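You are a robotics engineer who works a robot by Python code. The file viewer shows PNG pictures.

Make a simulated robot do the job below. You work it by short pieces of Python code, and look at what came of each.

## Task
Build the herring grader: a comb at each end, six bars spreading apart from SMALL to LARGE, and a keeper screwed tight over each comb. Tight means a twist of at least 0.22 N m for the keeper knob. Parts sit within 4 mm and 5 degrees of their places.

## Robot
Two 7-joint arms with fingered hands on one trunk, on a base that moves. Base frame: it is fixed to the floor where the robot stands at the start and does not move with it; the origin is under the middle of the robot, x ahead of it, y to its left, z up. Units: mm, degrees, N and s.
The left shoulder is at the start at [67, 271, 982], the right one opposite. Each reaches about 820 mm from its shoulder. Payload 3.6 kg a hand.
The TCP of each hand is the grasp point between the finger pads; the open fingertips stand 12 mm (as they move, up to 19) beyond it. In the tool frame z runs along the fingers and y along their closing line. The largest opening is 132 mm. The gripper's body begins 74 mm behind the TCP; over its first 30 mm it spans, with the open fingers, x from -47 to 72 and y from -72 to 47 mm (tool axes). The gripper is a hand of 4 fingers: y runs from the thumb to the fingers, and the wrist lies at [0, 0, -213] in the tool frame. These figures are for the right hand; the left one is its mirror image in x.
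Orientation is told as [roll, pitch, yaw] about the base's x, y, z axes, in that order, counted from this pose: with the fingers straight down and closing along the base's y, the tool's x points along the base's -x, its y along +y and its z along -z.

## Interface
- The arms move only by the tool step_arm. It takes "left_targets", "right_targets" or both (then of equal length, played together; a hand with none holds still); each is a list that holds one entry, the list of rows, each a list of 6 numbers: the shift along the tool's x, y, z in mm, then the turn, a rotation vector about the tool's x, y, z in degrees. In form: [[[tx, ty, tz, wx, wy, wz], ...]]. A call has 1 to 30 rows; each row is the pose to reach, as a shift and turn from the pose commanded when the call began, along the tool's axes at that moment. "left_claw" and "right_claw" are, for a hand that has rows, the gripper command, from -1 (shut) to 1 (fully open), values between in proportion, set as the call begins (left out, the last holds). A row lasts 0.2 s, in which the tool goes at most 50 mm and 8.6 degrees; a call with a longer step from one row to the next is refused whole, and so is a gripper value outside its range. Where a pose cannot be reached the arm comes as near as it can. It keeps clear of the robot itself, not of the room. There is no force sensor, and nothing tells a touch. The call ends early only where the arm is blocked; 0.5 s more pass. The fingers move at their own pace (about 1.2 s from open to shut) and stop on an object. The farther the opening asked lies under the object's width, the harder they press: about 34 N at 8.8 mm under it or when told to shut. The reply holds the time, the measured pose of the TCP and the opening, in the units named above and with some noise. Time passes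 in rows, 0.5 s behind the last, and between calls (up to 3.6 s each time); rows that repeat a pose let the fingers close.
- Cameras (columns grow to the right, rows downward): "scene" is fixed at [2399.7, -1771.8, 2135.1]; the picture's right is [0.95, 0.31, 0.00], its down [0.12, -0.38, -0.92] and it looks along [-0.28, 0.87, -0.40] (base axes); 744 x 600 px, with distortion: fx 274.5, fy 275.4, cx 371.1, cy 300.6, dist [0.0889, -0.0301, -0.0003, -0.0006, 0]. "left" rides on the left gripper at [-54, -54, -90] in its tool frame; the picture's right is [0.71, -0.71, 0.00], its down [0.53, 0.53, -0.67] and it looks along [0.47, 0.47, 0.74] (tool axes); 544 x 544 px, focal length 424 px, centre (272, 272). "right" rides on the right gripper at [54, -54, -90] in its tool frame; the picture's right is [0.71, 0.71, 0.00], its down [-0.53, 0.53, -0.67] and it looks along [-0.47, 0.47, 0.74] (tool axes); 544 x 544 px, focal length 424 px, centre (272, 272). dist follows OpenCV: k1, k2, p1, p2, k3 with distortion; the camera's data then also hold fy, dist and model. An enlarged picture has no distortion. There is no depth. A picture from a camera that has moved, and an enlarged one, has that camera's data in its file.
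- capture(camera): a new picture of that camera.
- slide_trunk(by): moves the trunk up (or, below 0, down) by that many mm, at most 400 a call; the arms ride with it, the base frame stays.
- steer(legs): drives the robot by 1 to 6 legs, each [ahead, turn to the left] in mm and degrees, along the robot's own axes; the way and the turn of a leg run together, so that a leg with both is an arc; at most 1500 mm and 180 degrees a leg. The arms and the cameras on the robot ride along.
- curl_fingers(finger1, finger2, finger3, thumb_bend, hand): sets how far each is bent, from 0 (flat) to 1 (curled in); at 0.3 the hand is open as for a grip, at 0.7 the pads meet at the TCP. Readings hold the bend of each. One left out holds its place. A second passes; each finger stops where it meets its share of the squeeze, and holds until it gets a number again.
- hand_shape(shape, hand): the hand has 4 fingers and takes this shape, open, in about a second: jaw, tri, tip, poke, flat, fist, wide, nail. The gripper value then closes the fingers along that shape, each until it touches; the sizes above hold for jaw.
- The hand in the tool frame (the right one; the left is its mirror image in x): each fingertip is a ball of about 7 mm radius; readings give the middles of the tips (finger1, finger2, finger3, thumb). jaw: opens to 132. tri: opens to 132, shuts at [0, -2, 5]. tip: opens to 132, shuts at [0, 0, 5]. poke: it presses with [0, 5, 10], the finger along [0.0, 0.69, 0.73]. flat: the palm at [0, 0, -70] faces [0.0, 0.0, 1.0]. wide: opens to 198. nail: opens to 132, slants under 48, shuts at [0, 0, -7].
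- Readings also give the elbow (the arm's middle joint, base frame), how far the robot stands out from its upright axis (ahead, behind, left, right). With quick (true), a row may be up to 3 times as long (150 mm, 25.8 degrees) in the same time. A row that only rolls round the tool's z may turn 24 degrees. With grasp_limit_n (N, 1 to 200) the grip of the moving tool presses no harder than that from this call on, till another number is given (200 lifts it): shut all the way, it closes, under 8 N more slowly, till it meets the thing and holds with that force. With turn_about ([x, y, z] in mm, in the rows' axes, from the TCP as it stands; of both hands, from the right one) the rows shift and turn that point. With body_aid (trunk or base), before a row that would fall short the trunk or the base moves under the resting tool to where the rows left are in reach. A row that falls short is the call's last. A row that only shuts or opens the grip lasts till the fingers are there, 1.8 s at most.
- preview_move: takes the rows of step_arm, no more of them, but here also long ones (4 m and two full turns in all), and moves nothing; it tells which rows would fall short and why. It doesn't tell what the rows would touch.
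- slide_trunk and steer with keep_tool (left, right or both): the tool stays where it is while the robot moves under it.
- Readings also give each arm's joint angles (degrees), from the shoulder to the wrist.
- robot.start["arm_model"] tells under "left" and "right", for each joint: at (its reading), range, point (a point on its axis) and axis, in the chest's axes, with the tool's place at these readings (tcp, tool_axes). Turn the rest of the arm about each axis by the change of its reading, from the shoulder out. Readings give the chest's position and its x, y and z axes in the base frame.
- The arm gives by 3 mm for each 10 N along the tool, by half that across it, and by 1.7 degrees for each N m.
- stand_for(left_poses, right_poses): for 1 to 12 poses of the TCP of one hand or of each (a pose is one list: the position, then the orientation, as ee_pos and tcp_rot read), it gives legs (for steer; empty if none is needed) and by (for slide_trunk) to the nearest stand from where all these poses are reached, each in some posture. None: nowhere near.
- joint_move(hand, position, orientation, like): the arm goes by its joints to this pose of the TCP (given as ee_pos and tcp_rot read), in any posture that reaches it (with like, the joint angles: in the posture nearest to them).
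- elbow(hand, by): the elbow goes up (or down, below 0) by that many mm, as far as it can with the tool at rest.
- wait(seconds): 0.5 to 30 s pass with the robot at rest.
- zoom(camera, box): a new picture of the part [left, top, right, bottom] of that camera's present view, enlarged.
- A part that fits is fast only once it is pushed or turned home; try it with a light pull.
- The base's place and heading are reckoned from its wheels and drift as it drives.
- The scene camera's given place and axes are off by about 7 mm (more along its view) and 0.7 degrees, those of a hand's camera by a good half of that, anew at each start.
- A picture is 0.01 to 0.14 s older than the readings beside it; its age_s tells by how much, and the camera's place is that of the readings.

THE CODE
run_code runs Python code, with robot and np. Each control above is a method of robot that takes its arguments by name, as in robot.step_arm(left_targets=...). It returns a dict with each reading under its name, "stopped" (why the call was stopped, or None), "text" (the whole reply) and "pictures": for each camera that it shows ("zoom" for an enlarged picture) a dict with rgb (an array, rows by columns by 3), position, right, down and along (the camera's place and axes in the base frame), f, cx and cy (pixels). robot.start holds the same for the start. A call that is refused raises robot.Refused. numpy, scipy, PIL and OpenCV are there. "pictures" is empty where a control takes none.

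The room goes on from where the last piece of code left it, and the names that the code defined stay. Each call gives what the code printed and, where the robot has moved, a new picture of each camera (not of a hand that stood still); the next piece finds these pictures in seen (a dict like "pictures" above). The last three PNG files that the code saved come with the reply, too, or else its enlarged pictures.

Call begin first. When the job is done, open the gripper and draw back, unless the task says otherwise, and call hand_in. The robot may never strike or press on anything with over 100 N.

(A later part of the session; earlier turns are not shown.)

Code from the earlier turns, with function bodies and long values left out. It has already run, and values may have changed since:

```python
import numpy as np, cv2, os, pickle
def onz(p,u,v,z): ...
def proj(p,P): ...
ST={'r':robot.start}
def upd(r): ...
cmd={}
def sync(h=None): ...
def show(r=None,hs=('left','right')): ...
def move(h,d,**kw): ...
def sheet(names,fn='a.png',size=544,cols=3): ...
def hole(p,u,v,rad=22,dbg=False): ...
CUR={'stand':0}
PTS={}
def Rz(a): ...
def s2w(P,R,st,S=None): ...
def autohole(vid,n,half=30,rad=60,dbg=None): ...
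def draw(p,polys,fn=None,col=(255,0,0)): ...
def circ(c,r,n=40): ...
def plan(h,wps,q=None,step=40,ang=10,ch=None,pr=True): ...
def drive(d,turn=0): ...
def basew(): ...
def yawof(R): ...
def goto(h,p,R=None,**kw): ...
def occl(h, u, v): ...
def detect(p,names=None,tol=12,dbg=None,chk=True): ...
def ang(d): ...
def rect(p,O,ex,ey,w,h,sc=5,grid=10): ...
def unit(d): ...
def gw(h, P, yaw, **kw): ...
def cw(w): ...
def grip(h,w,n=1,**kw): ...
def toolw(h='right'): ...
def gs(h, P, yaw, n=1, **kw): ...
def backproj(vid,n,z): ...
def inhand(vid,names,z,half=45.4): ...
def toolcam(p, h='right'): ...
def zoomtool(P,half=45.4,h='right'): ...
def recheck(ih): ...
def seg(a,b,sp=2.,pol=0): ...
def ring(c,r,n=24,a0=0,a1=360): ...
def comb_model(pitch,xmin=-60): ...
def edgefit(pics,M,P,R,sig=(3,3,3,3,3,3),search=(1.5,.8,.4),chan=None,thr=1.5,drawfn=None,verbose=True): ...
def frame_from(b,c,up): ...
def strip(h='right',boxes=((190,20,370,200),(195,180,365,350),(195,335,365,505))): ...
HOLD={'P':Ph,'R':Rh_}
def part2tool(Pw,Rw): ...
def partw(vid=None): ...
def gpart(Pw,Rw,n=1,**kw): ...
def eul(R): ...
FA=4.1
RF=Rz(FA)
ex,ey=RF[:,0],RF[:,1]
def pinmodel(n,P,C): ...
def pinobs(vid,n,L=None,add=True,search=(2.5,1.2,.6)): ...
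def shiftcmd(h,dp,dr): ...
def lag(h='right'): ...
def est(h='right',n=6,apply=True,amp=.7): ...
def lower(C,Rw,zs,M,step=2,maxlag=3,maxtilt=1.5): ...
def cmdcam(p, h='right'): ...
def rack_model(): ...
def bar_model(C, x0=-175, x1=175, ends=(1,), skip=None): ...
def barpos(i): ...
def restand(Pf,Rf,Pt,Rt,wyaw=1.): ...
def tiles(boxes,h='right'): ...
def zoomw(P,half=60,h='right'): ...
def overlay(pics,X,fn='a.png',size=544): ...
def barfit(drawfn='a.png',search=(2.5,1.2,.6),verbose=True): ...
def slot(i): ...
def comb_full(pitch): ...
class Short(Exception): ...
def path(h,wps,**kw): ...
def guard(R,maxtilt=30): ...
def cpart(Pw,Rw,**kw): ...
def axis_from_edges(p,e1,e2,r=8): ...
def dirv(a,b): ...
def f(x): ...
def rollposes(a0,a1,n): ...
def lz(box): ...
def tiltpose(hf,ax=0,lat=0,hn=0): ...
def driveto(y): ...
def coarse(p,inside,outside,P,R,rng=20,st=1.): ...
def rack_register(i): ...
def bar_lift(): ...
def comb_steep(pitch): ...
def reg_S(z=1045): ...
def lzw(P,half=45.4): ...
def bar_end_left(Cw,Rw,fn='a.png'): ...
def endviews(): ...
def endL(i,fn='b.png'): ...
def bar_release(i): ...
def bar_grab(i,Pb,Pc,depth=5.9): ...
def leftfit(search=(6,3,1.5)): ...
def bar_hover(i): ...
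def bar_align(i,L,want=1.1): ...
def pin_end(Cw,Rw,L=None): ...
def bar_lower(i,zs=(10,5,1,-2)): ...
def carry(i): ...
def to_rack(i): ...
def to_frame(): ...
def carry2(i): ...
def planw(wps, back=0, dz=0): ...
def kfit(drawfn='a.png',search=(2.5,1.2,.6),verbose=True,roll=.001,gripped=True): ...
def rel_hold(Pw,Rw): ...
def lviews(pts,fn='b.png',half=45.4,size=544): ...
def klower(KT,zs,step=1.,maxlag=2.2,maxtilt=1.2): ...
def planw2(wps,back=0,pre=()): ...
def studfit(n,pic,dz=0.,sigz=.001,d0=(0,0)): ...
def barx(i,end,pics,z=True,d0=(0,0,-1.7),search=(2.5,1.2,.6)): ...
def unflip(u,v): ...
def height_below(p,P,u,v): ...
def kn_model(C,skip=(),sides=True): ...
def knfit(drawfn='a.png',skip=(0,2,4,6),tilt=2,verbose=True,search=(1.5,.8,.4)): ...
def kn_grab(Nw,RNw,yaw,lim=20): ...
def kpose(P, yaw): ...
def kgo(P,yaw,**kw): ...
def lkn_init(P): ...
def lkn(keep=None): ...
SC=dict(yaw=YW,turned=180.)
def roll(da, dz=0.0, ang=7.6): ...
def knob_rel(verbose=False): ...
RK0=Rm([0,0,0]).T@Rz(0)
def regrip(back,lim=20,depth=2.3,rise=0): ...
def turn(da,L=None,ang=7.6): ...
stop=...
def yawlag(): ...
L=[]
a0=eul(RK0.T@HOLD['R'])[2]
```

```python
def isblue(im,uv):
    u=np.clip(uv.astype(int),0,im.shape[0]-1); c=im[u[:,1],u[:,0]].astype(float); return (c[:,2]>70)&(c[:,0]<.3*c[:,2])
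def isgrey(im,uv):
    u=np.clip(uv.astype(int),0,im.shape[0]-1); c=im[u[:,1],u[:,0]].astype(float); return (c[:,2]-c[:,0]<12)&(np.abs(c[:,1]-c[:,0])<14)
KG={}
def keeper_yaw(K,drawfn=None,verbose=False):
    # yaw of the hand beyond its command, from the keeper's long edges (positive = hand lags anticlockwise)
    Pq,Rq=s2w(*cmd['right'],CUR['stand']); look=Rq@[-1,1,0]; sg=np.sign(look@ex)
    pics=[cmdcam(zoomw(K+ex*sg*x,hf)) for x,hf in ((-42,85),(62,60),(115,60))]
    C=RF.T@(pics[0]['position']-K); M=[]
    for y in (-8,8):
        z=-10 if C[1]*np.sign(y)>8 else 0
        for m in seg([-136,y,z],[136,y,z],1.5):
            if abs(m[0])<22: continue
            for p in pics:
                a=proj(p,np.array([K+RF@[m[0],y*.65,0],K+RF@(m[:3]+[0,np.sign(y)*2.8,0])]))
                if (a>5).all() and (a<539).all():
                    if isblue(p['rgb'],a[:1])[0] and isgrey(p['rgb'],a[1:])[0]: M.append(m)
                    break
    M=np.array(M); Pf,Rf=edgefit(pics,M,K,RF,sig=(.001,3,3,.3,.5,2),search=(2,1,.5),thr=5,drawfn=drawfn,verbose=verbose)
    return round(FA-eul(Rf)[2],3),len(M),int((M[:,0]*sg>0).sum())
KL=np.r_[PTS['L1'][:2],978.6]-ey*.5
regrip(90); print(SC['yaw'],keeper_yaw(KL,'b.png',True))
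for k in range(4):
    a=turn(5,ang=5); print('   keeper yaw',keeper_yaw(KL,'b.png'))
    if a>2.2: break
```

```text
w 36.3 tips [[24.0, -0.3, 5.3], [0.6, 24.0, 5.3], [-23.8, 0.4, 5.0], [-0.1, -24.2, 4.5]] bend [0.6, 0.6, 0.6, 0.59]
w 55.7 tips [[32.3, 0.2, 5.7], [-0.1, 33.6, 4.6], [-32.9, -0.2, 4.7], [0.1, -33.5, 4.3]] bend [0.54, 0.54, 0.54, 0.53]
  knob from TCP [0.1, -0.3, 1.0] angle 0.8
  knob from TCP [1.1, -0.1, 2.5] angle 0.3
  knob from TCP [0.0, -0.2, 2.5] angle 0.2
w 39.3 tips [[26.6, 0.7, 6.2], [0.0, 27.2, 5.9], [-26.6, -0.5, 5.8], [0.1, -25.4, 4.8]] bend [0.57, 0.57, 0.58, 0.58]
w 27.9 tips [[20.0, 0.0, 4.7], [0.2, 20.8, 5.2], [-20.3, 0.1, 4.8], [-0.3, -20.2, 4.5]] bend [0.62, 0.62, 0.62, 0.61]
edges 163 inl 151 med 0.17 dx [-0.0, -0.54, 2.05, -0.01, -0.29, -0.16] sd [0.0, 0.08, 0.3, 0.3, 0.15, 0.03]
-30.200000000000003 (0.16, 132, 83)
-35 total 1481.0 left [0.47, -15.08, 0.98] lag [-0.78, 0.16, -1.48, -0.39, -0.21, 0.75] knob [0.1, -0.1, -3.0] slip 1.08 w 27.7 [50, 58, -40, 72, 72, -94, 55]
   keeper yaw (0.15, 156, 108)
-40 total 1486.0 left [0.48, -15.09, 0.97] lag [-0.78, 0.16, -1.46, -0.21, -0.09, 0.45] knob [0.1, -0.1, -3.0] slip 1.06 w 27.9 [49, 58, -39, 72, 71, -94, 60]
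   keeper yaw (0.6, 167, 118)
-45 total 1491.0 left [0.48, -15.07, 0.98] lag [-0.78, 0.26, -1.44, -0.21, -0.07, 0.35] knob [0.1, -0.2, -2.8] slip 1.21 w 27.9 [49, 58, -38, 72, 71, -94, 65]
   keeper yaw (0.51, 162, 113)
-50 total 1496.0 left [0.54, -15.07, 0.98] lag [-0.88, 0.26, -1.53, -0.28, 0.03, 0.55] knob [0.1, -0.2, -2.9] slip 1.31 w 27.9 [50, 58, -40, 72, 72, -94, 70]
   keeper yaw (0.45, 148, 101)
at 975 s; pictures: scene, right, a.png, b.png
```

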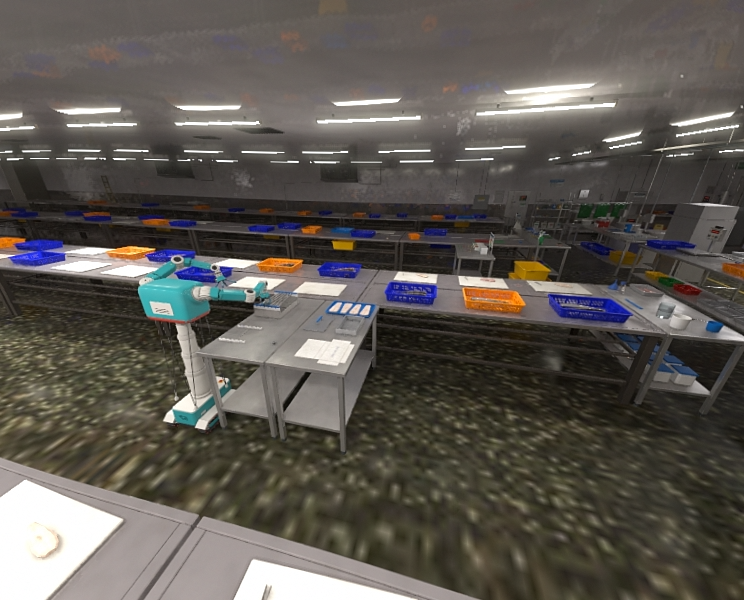

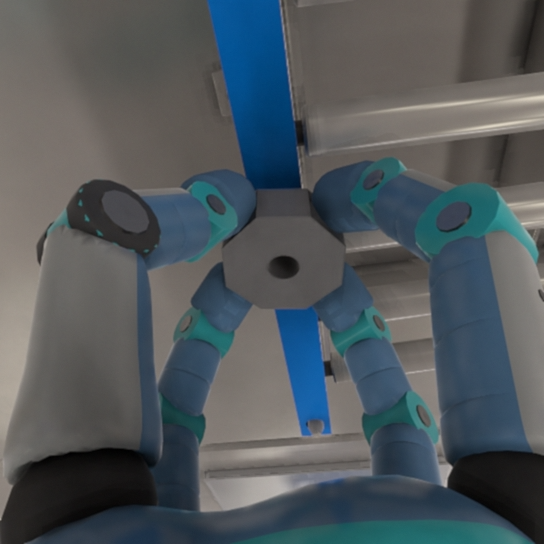

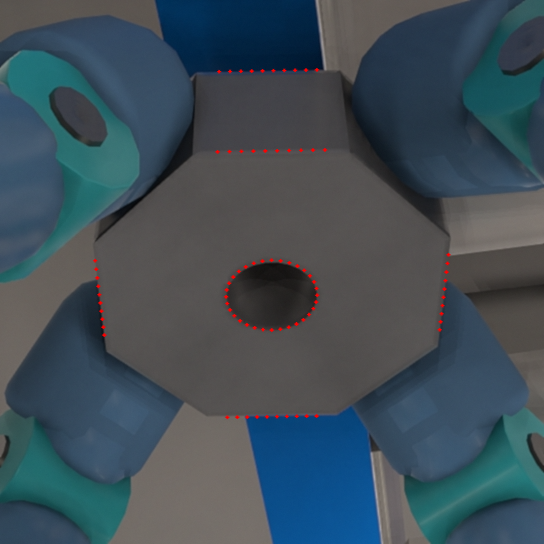

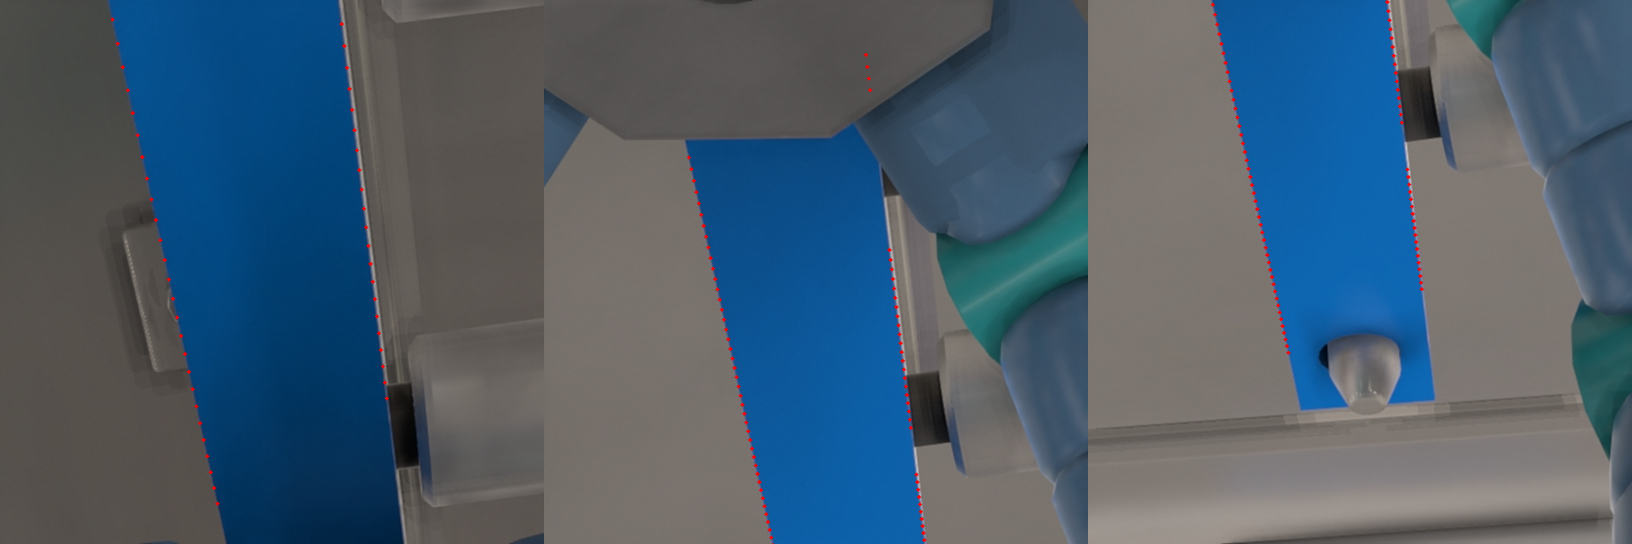

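```python
def torque(K):
    y0=[keeper_yaw(K)[0] for _ in range(2)]; s0=eul(RK0.T@knfit(None,verbose=False)[1])[2]
    grip('right',40,2); y1=[keeper_yaw(K,'b.png')[0] for _ in range(2)]; s1=eul(RK0.T@knob_rel()[1])[2]
    print('held',y0,'open',y1,'twist %.2f N m'%((np.mean(y0)-np.mean(y1))/1.7),'knob angle in hand',s0,s1)
    return (np.mean(y0)-np.mean(y1))/1.7
torque(KL)
```

```text
w 40.2 tips [[26.0, 0.1, 4.6], [0.3, 26.5, 4.5], [-24.9, 0.3, 4.6], [0.0, -26.0, 5.7]] bend [0.58, 0.58, 0.58, 0.58]
held [0.45, 0.45] open [0.28, 0.28] twist 0.10 N m knob angle in hand 1.33 1.64
at 977 s; pictures: scene, right, b.png, a.png
```

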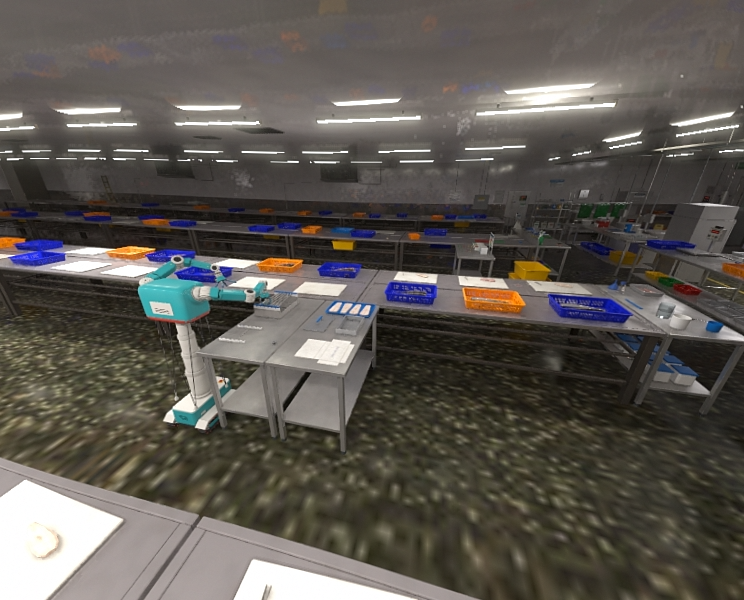

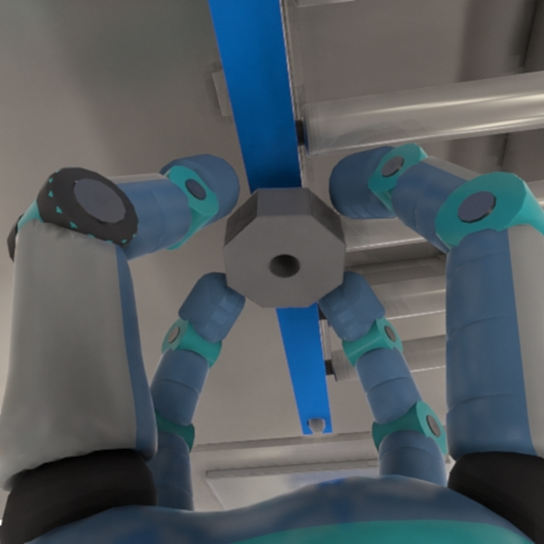

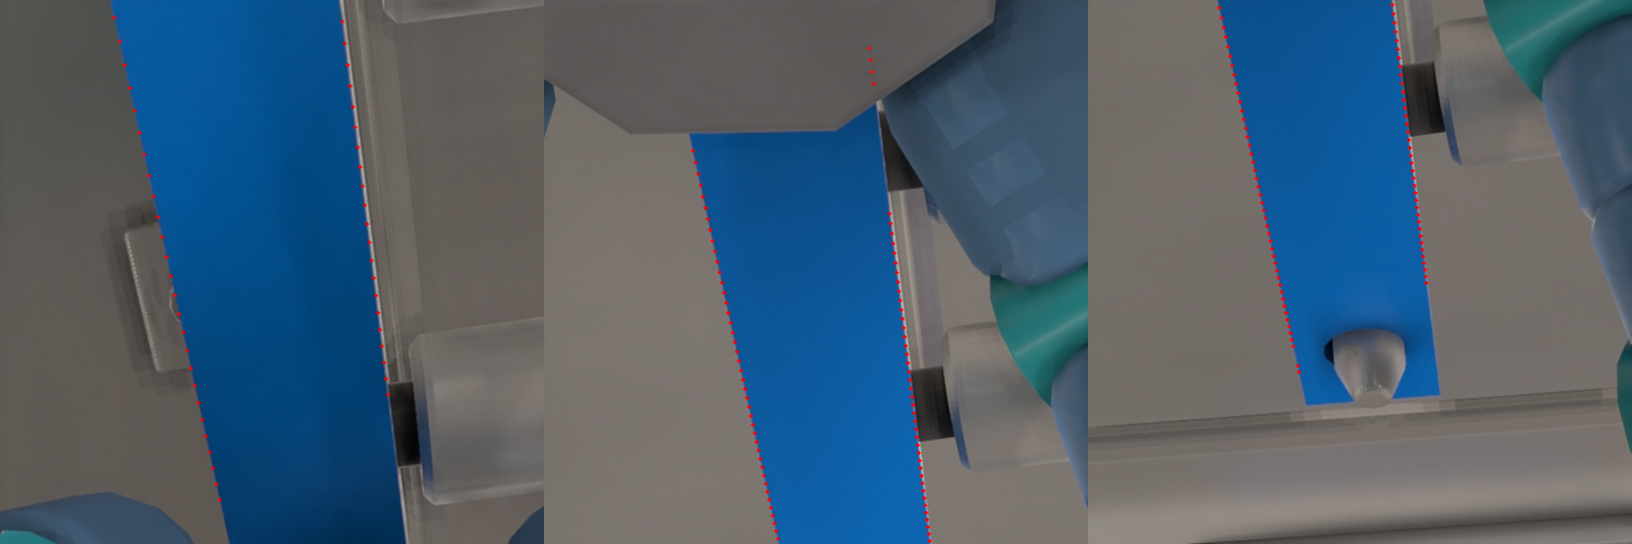

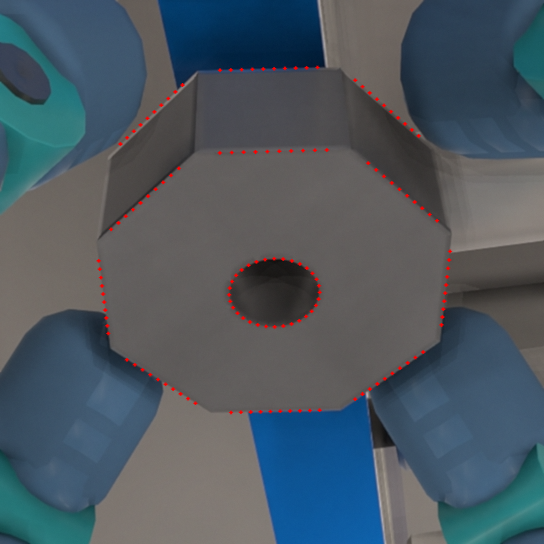

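```python
regrip(46.5,lim=25); print(SC['yaw'])
for k in range(5):
    a=turn(8,ang=4)
    if a>3.5: break
print(SC['yaw'])
if SC['yaw']<-25: torque(KL)
```

```text
w 34.8 tips [[24.6, -0.1, 5.4], [0.3, 24.5, 6.9], [-25.1, 0.8, 5.7], [-0.1, -24.8, 5.9]] bend [0.59, 0.59, 0.59, 0.59]
w 54.2 tips [[33.5, 0.4, 5.6], [0.3, 33.2, 4.9], [-33.5, 0.1, 4.4], [0.9, -33.9, 5.2]] bend [0.54, 0.54, 0.54, 0.54]
  knob from TCP [-1.1, 0.5, 1.9] angle 0.2
  knob from TCP [-0.1, -0.2, 2.1] angle 0.1
w 38.7 tips [[26.3, -0.2, 5.9], [-0.3, 26.2, 5.4], [-24.9, 0.5, 5.3], [-0.3, -26.6, 4.8]] bend [0.59, 0.58, 0.59, 0.58]
w 29.1 tips [[20.3, -0.4, 5.0], [0.4, 19.5, 5.1], [-21.4, 0.0, 5.0], [-0.1, -20.3, 4.8]] bend [0.62, 0.62, 0.62, 0.61]
-3.510000000000003
-12 total 1504.0 left [0.58, -15.08, 0.96] lag [-1.33, 0.17, -1.71, -0.26, -0.25, 0.56] knob [-0.4, 0.1, -2.9] slip 1.07 w 29.4 [51, 59, -42, 72, 73, -93, 31]
-20 total 1512.0 left [0.52, -15.14, 0.98] lag [-1.33, 0.17, -1.69, -0.03, -0.09, 0.36] knob [-0.5, 0.2, -2.8] slip 1.36 w 29.4 [50, 59, -41, 72, 73, -93, 40]
-28 total 1520.0 left [0.49, -15.11, 0.98] lag [-1.33, 0.27, -1.66, -0.32, -0.17, 0.76] knob [-0.4, 0.1, -2.8] slip 1.48 w 29.4 [50, 58, -40, 72, 72, -94, 47]
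-36 total 1528.0 left [0.45, -15.11, 0.98] lag [-1.43, 0.27, -1.63, -0.4, -0.21, 0.66] knob [-0.5, 0.2, -2.9] slip 1.76 w 29.4 [50, 59, -41, 72, 73, -93, 55]
-44 total 1536.0 left [0.46, -15.13, 0.98] lag [-1.33, 0.37, -1.5, -0.28, -0.29, 0.66] knob [-0.5, 0.1, -2.6] slip 1.78 w 29.5 [50, 58, -40, 72, 72, -94, 63]
-43.510000000000005
w 39.5 tips [[25.4, 0.1, 5.5], [0.0, 25.6, 5.8], [-25.9, 0.3, 5.4], [-0.5, -26.8, 5.0]] bend [0.58, 0.58, 0.58, 0.58]
held [0.65, 0.65] open [0.23, 0.23] twist 0.25 N m knob angle in hand 1.78 2.86
at 989 s; pictures: scene, right, b.png, a.png
```

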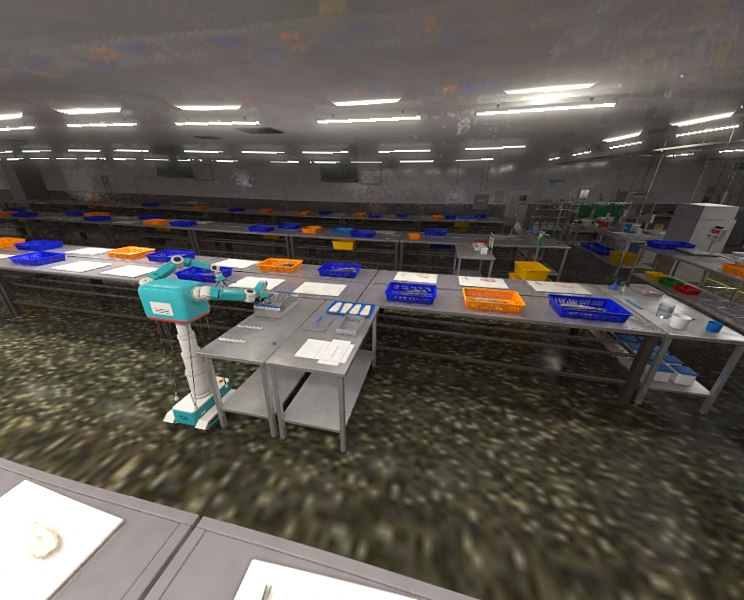

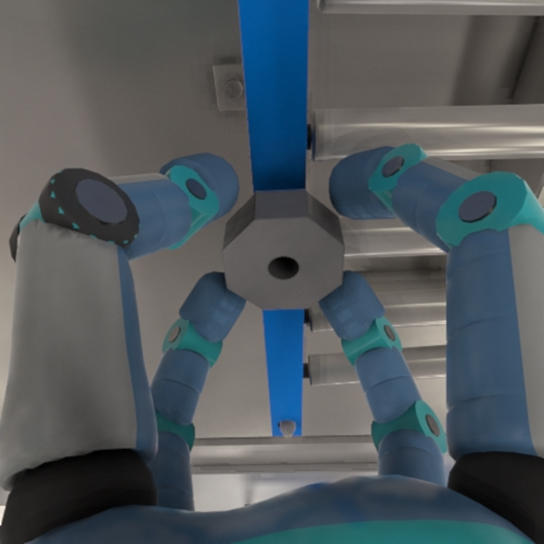

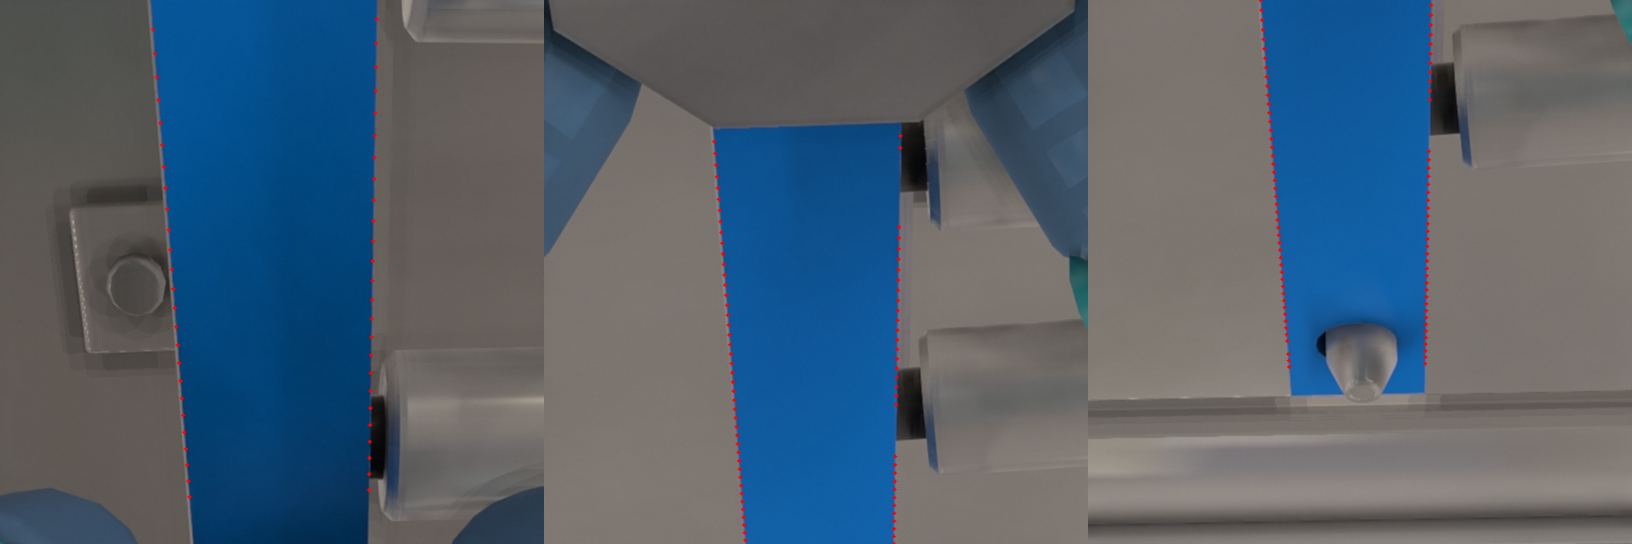

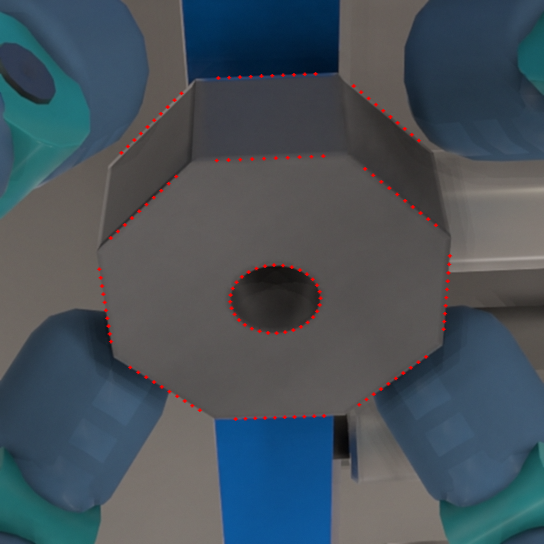

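```python
regrip(47.5,lim=30); print(SC['yaw'])
for k in range(4):
    a=turn(9.5,ang=4)
    if a>4.5: break
print(SC['yaw'])
if SC['yaw']<-25: torque(KL)
```

```text
w 36.7 tips [[21.3, -0.3, 4.7], [0.7, 22.1, 3.9], [-23.8, -0.1, 3.8], [-0.5, -22.6, 4.2]] bend [0.61, 0.61, 0.61, 0.59]
w 54.1 tips [[34.1, -0.4, 6.0], [-0.4, 34.3, 6.2], [-34.0, 0.2, 5.2], [0.5, -34.0, 4.5]] bend [0.54, 0.53, 0.54, 0.53]
  knob from TCP [0.4, 0.2, 2.1] angle 0.4
w 40.1 tips [[25.1, -0.1, 5.1], [0.7, 24.8, 4.4], [-24.7, 0.5, 4.3], [0.3, -26.0, 4.5]] bend [0.59, 0.59, 0.59, 0.58]
w 28.7 tips [[21.0, -0.5, 4.8], [0.3, 19.9, 5.1], [-20.2, -0.3, 5.1], [-0.1, -20.2, 5.1]] bend [0.62, 0.62, 0.62, 0.61]
3.989999999999995
-6 total 1545.5 left [0.71, -15.09, 0.84] lag [-0.73, 0.17, -1.17, -0.12, -0.19, 0.56] knob [-0.2, -0.0, -3.1] slip 2.52 w 29.3 [51, 59, -42, 72, 73, -93, 26]
-15 total 1555.0 left [0.53, -15.13, 0.98] lag [-0.63, 0.17, -1.04, -0.44, -0.09, 0.76] knob [-0.1, -0.1, -3.0] slip 2.34 w 28.8 [50, 59, -41, 72, 73, -93, 35]
-25 total 1564.5 left [0.47, -15.12, 0.98] lag [-0.63, 0.27, -1.0, -0.3, -0.41, 0.66] knob [-0.2, -0.1, -3.0] slip 2.83 w 29.0 [50, 59, -42, 72, 73, -93, 44]
-34 total 1574.0 left [0.43, -15.16, 0.97] lag [-0.63, 0.17, -0.97, -0.3, 0.09, 0.76] knob [-0.1, -0.1, -3.0] slip 3.17 w 29.0 [50, 58, -40, 72, 72, -93, 53]
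-34.010000000000005
w 39.7 tips [[26.6, -0.4, 4.6], [-0.6, 25.5, 4.8], [-25.7, -0.3, 5.3], [0.3, -25.3, 5.4]] bend [0.58, 0.58, 0.58, 0.58]
held [0.47, 0.47] open [0.06, 0.06] twist 0.24 N m knob angle in hand 3.19 4.76
at 1001 s; pictures: scene, right, b.png, a.png
```

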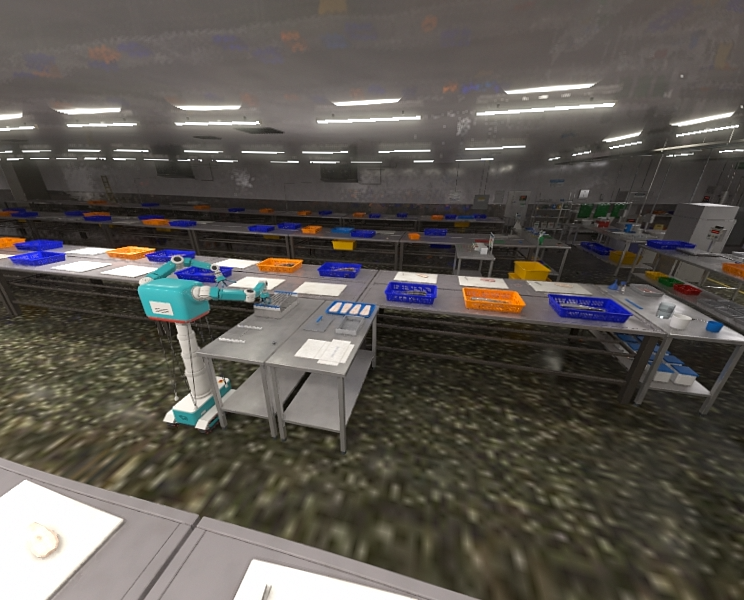

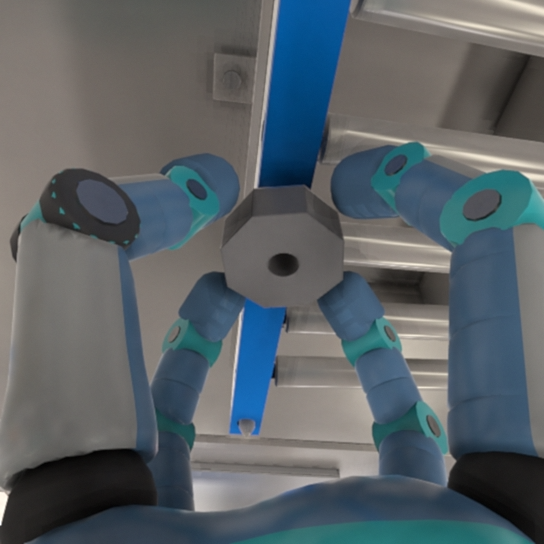

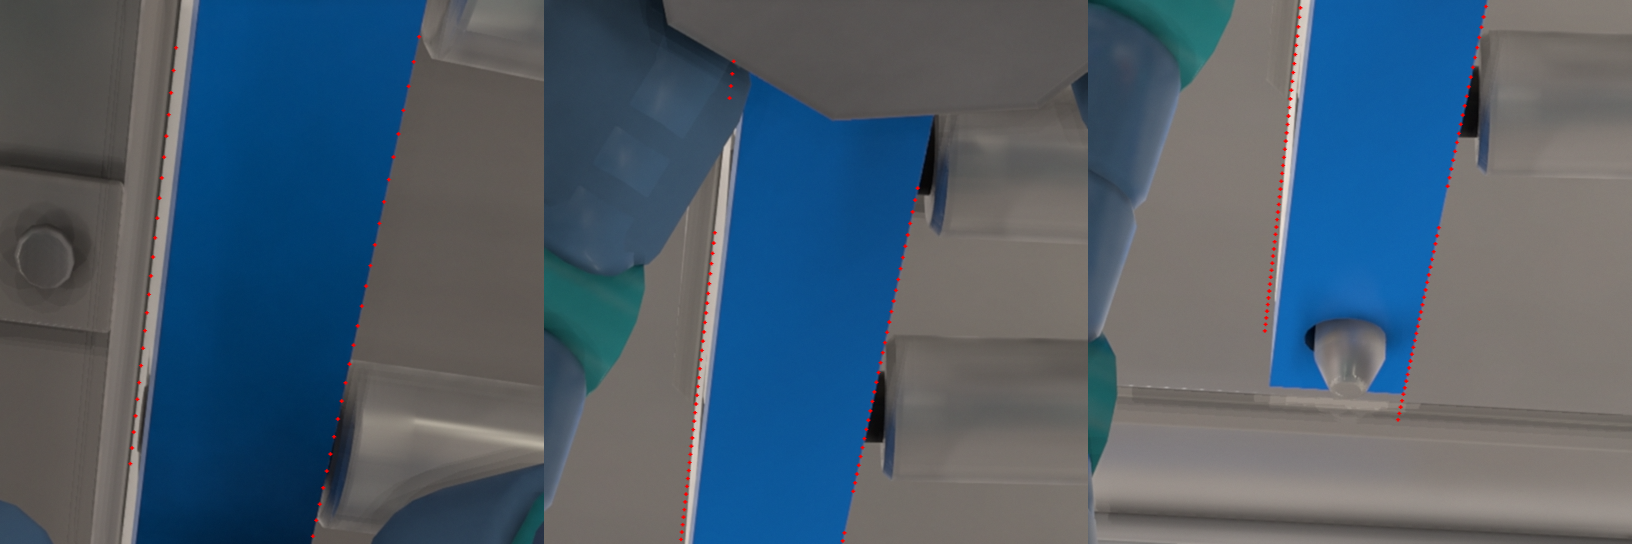

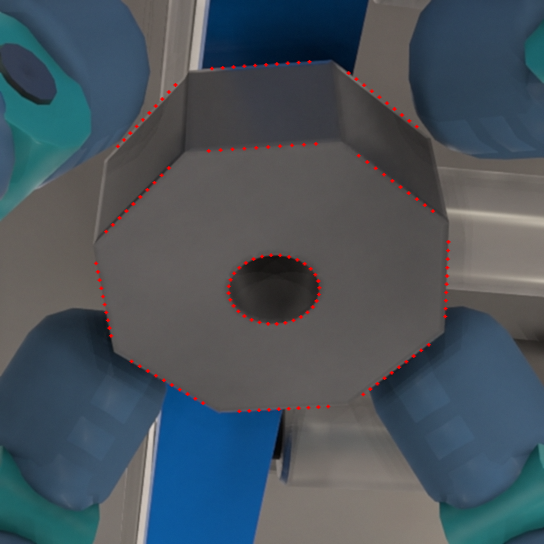

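```python
def keeper_yaw(K,drawfn=None,verbose=False):
    Pq,Rq=s2w(*cmd['right'],CUR['stand']); look=Rq@[-1,1,0]; sg=np.sign(look@ex)
    pics=[cmdcam(zoomw(K+ex*sg*x,hf)) for x,hf in ((-42,85),(62,60),(115,60))]
    C=RF.T@(pics[0]['position']-K); M=[]
    for y in (-8,8):
        for m in seg([-134,y,0],[134,y,0],1.5):
            if -24<m[0]*sg<36: continue
            for p in pics:
                a=proj(p,np.array([K+RF@[m[0],y*.65,0],K+RF@(m[:3]+[0,np.sign(y)*3.2,0])]))
                if (a>5).all() and (a<539).all():
                    if isblue(p['rgb'],a[:1])[0] and isgrey(p['rgb'],a[1:])[0]: M.append(m)
                    break
    M=np.array(M); q=[]
    for p in pics:
        c=p['rgb'].astype(float); b=np.clip((c[...,2]-c[...,0])*1.6,0,255).astype(np.uint8); q.append(dict(p,rgb=np.dstack([b,b,b])))
    Pf,Rf=edgefit(q,M,K,RF,sig=(.001,3,3,.3,.5,2),search=(2,1,.5),thr=5,drawfn=drawfn,verbose=verbose)
    return round(FA-eul(Rf)[2],3),len(M),int((M[:,0]*sg>0).sum())
regrip(4.6,lim=30); print(SC['yaw'])
turn(SC['yaw']+41,ang=3); torque(KL)
```

```text
w 36.2 tips [[21.9, -0.1, 2.8], [0.3, 20.9, 3.2], [-20.8, -0.4, 4.3], [0.3, -21.5, 3.8]] bend [0.62, 0.62, 0.62, 0.59]
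w 53.2 tips [[32.8, -0.3, 4.2], [-0.6, 32.6, 4.7], [-33.6, -0.4, 5.3], [0.3, -33.5, 5.1]] bend [0.54, 0.54, 0.54, 0.54]
  knob from TCP [0.2, 0.2, 2.5] angle 0.1
w 38.5 tips [[27.5, 0.1, 5.9], [-0.2, 27.2, 6.4], [-27.3, 0.0, 6.5], [0.1, -25.6, 6.2]] bend [0.58, 0.58, 0.58, 0.59]
w 27.7 tips [[20.2, 0.4, 4.7], [0.5, 21.3, 5.0], [-19.5, -0.7, 4.5], [0.4, -18.6, 5.5]] bend [0.63, 0.62, 0.62, 0.62]
-29.410000000000004
-41 total 1585.59 left [0.48, -15.16, 0.97] lag [-0.43, -0.33, -1.73, -0.0, -0.0, 1.15] knob [-0.1, 0.6, -3.1] slip 2.55 w 27.7 [49, 58, -39, 72, 72, -93, 60]
w 40.2 tips [[26.2, -0.5, 4.6], [0.3, 26.8, 4.9], [-27.4, -0.2, 5.0], [-0.5, -26.7, 4.6]] bend [0.58, 0.58, 0.58, 0.58]
held [1.11, 1.11] open [0.44, 0.44] twist 0.39 N m knob angle in hand 2.53 4.06
at 1009 s; pictures: scene, right, b.png, a.png
```

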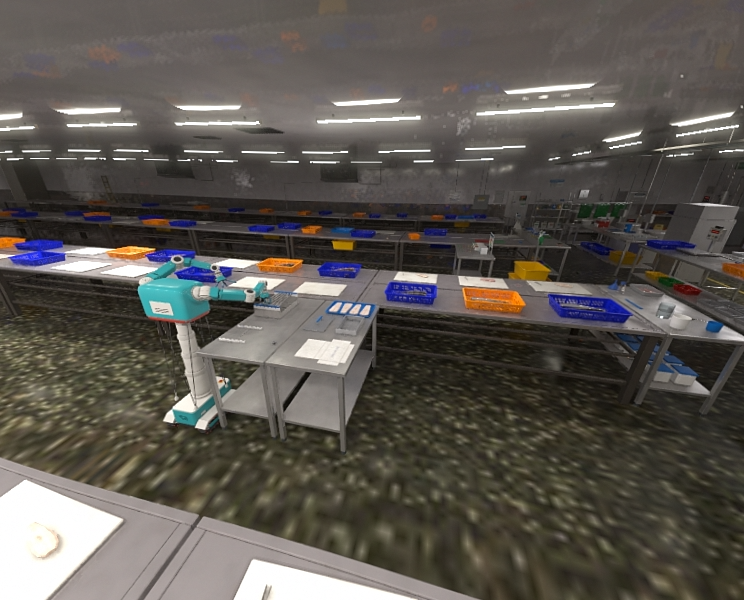

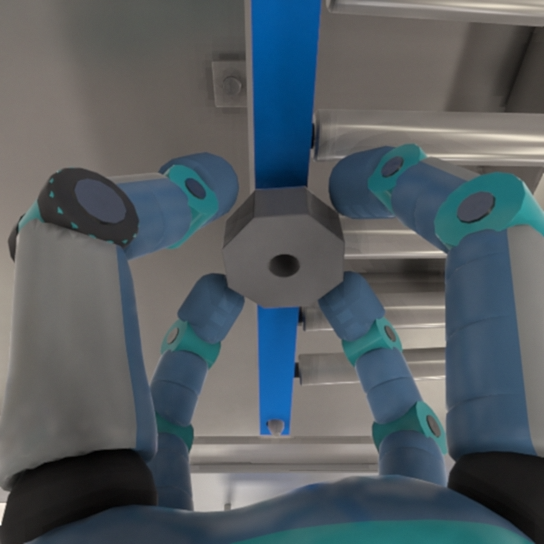

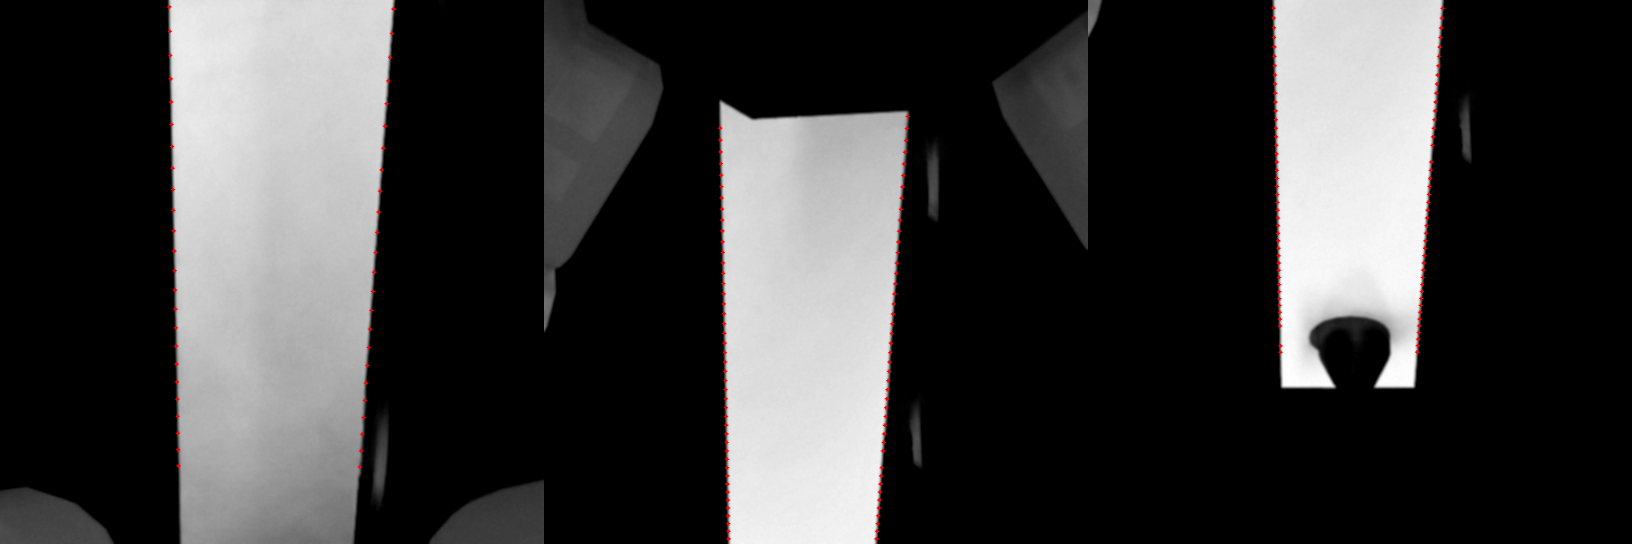

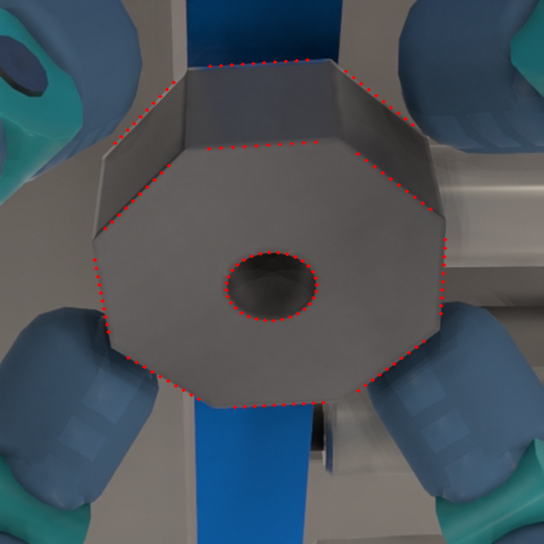

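```python
grip('right',64,1); move('right',[0,0,70],step=12)
zl=lviews([PTS['L0']+[0,0,-6],PTS['L1']+[0,0,0]],size=816)
gw('right',[740,190,1075],40); driveto(-315); upd(robot.wait(seconds=2)); sync()
planw([([914,-50,1030],40.5),([998,-58.8,960],40.5),([998,-58.8,868],40.5)],0); show()
```

```text
w 63.4 tips [[37.4, -0.2, 5.0], [-0.7, 38.2, 4.5], [-37.8, -0.4, 4.4], [-0.1, -38.6, 5.3]] bend [0.51, 0.51, 0.51, 0.51]
stand 35 [231.0, -344.8, 94.3] None
(array([ 221.5, -316.7]), np.float64(94.85), np.float64(257.0))
  end q [6, 120, -59, 89, 135, -48, -72] worst err 0.0 min margin 26 elbow z 1378
  end q [7, 101, -59, 58, 133, -56, -86] worst err 0.0 min margin 30 elbow z 1319
  end q [10, 86, -61, 45, 129, -53, -89] worst err 0.0 min margin 32 elbow z 1238
left [ 262.5  130.1 1149.9] [  16.7   15.9 -138.2] w 195.3 q [ 114   23 -104   73  -39   54   89] el [ -41  -34 1427]
right [ 756.5   42.4 1075.4] [-0.2  0.  41.1] w 63.4 q [ 14 102 -23 103 100 -79 -24] el [ 809 -238 1341]
 t 1017.8 base [231.0, -344.7, 94.3] chest [228.5, -341.0, 1281.3] trunk [-558.0, 118.0] stopped None
at 1018 s; pictures: scene, right, left, b.png
```

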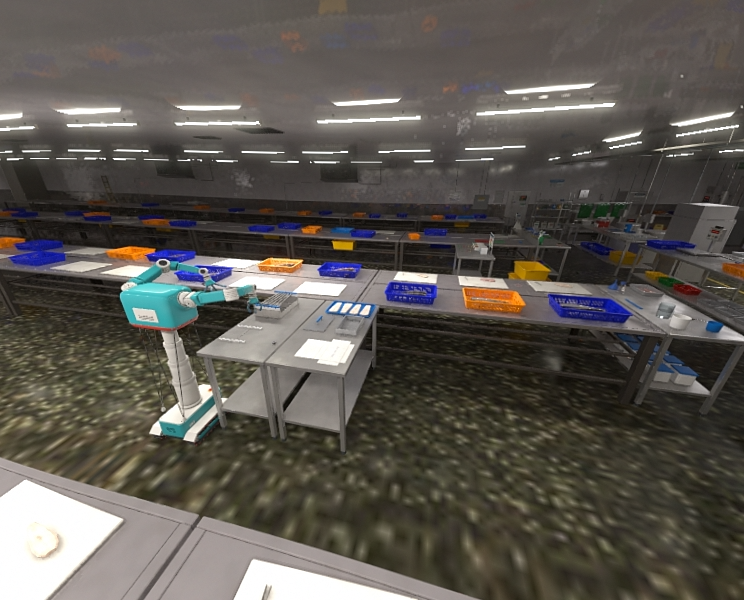

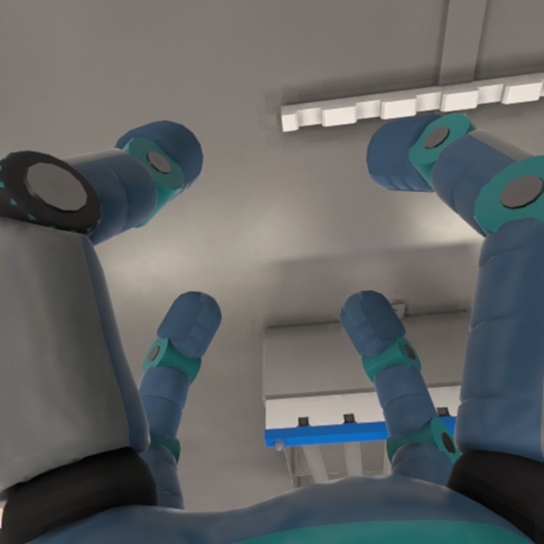

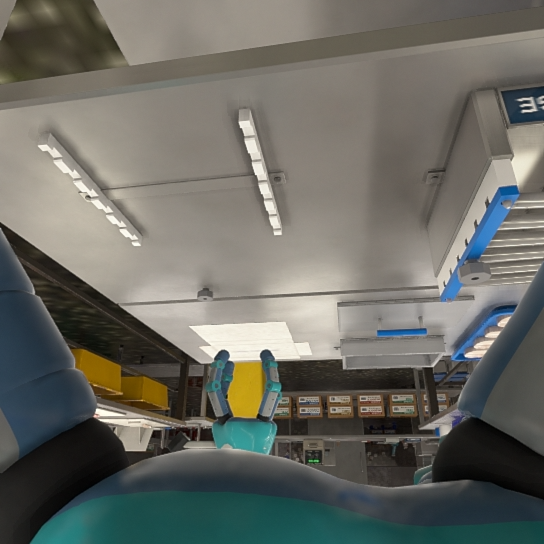

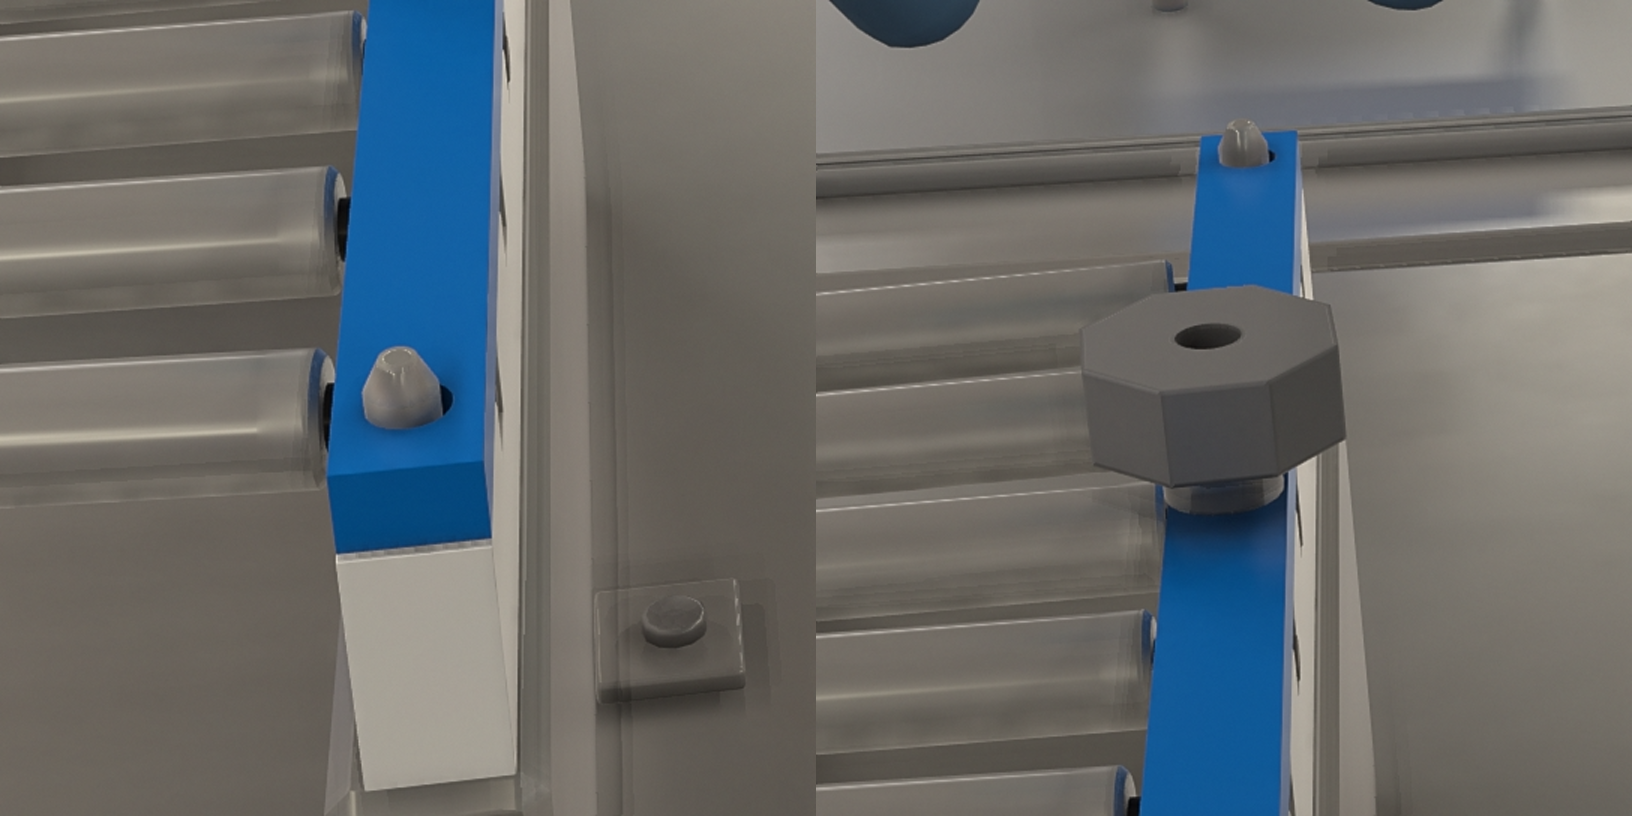

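```python
N2=np.array([997.8,-58.8,872.]); RN=Rz(40.5)
gw('right',[914,-45,1030],40.5); gw('right',[*N2[:2],960],40.5,step=25); gw('right',[*N2[:2],920],40.5,step=20); est(n=4)
pk=cmdcam(zoomw(N2-[0,0,4],85)); Mn=kn_model(RN.T@(pk['position']-N2))
hh=hole(pk,*proj(pk,N2),rad=120); print(hh); P0_=onz(pk,hh[0],hh[1],N2[2])
Pf,Rf=edgefit([pk],Mn,P0_,RN,sig=(3,3,3,.001,.001,5),search=(1.5,.8,.4),thr=1.,drawfn='a.png'); print(Pf,eul(Rf)); show(hs=['right'])
```

```text
est [-1.6, -0.25, -0.8, -0.1, 0.06, 0.14]
[ 272.5  276.  3918. ]
edges 132 inl 106 med 0.8 dx [0.21, 0.34, -0.72, -0.0, 0.0, 0.29] sd [0.06, 0.06, 0.15, 0.0, 0.0, 0.36]
[997.6 -60.1 871.3] [-0.0, 0.0, 40.79]
right [1006.9  -93.7  918. ] [ 0.   0.1 40.1] w 63.4 q [  5  94 -55  54 128 -55 -85] el [ 818 -247 1285]
 t 1023.7 base [231.0, -344.7, 94.3] chest [228.5, -341.1, 1281.3] trunk [-558.0, 118.0] stopped None
at 1024 s; pictures: scene, right, a.png
```

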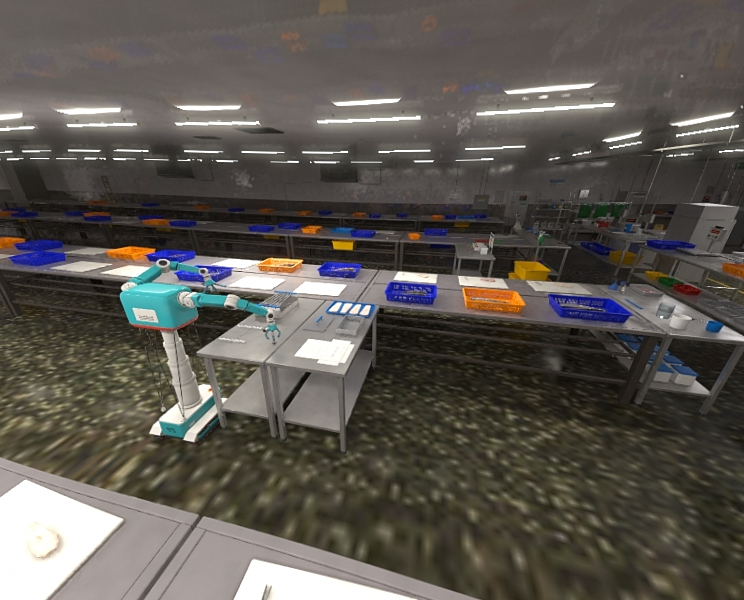

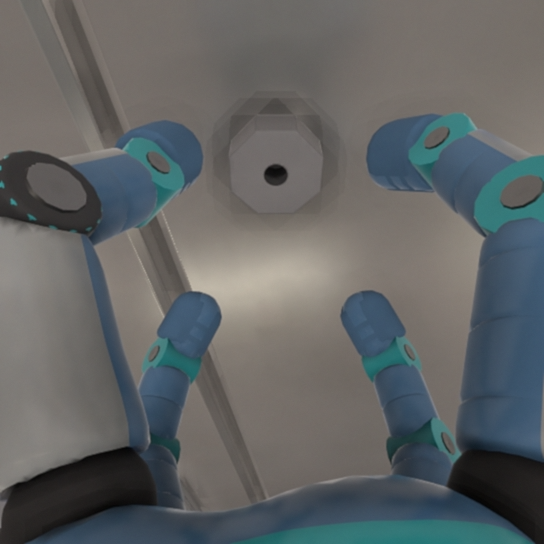

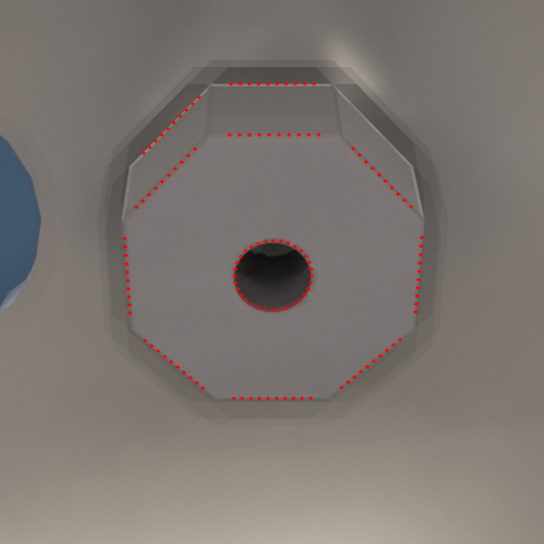

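```python
kn_grab(Pf,Rf,40.7); show(hs=['right'])
```

```text
est [0.11, -0.75, 0.12, -0.13, 0.08, -0.05]
est [-1.35, 1.13, 0.43, 0.35, -0.27, -0.08]
edges 142 inl 127 med 0.11 dx [-0.76, 0.59, 1.58, -0.0, -0.0, -0.03] sd [0.03, 0.04, 0.06, 0.0, 0.0, 0.22]
knob from TCP [ 0.4 -1.2  3.1] [-0.0, 0.0, 40.76]
edges 142 inl 136 med 0.23 dx [0.61, 0.3, -0.28, -0.0, -0.0, 0.15] sd [0.03, 0.04, 0.06, 0.0, 0.0, 0.23]
knob from TCP [0.3 0.4 2.2] [-0.0, 0.0, 40.94]
w 41.7 tips [[27.8, 0.5, 4.8], [-0.1, 27.8, 5.2], [-28.7, -0.2, 5.0], [0.1, -27.8, 5.1]] bend [0.57, 0.57, 0.57, 0.58]
w 28.6 tips [[19.6, -0.3, 5.0], [0.3, 21.0, 5.0], [-20.0, -0.4, 4.8], [0.1, -18.8, 4.7]] bend [0.62, 0.62, 0.62, 0.62]
edges 82 inl 72 med 0.4 dx [-0.37, 0.65, 1.26, 0.53, -0.54, -0.22] sd [0.07, 0.06, 0.1, 0.55, 0.52, 0.39]
[-0.1  0.7 -3.5] [0.83, -0.33, 40.76]
edges 82 inl 72 med 0.44 dx [0.21, 0.22, -0.15, -0.59, 0.45, 0.11] sd [0.09, 0.1, 0.16, 0.45, 0.39, 0.45]
[-0.4  0.9 -3.3] [0.25, 0.11, 40.87]
right [1010.5  -95.8  910.8] [ 0.3  0.2 40.2] w 28.6 q [  4  92 -53  52 128 -56 -86] el [ 820 -253 1273]
 t 1034.6 base [231.0, -344.7, 94.3] chest [228.6, -341.1, 1281.3] trunk [-558.0, 118.0] stopped None
at 1035 s; pictures: scene, right, a.png
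```

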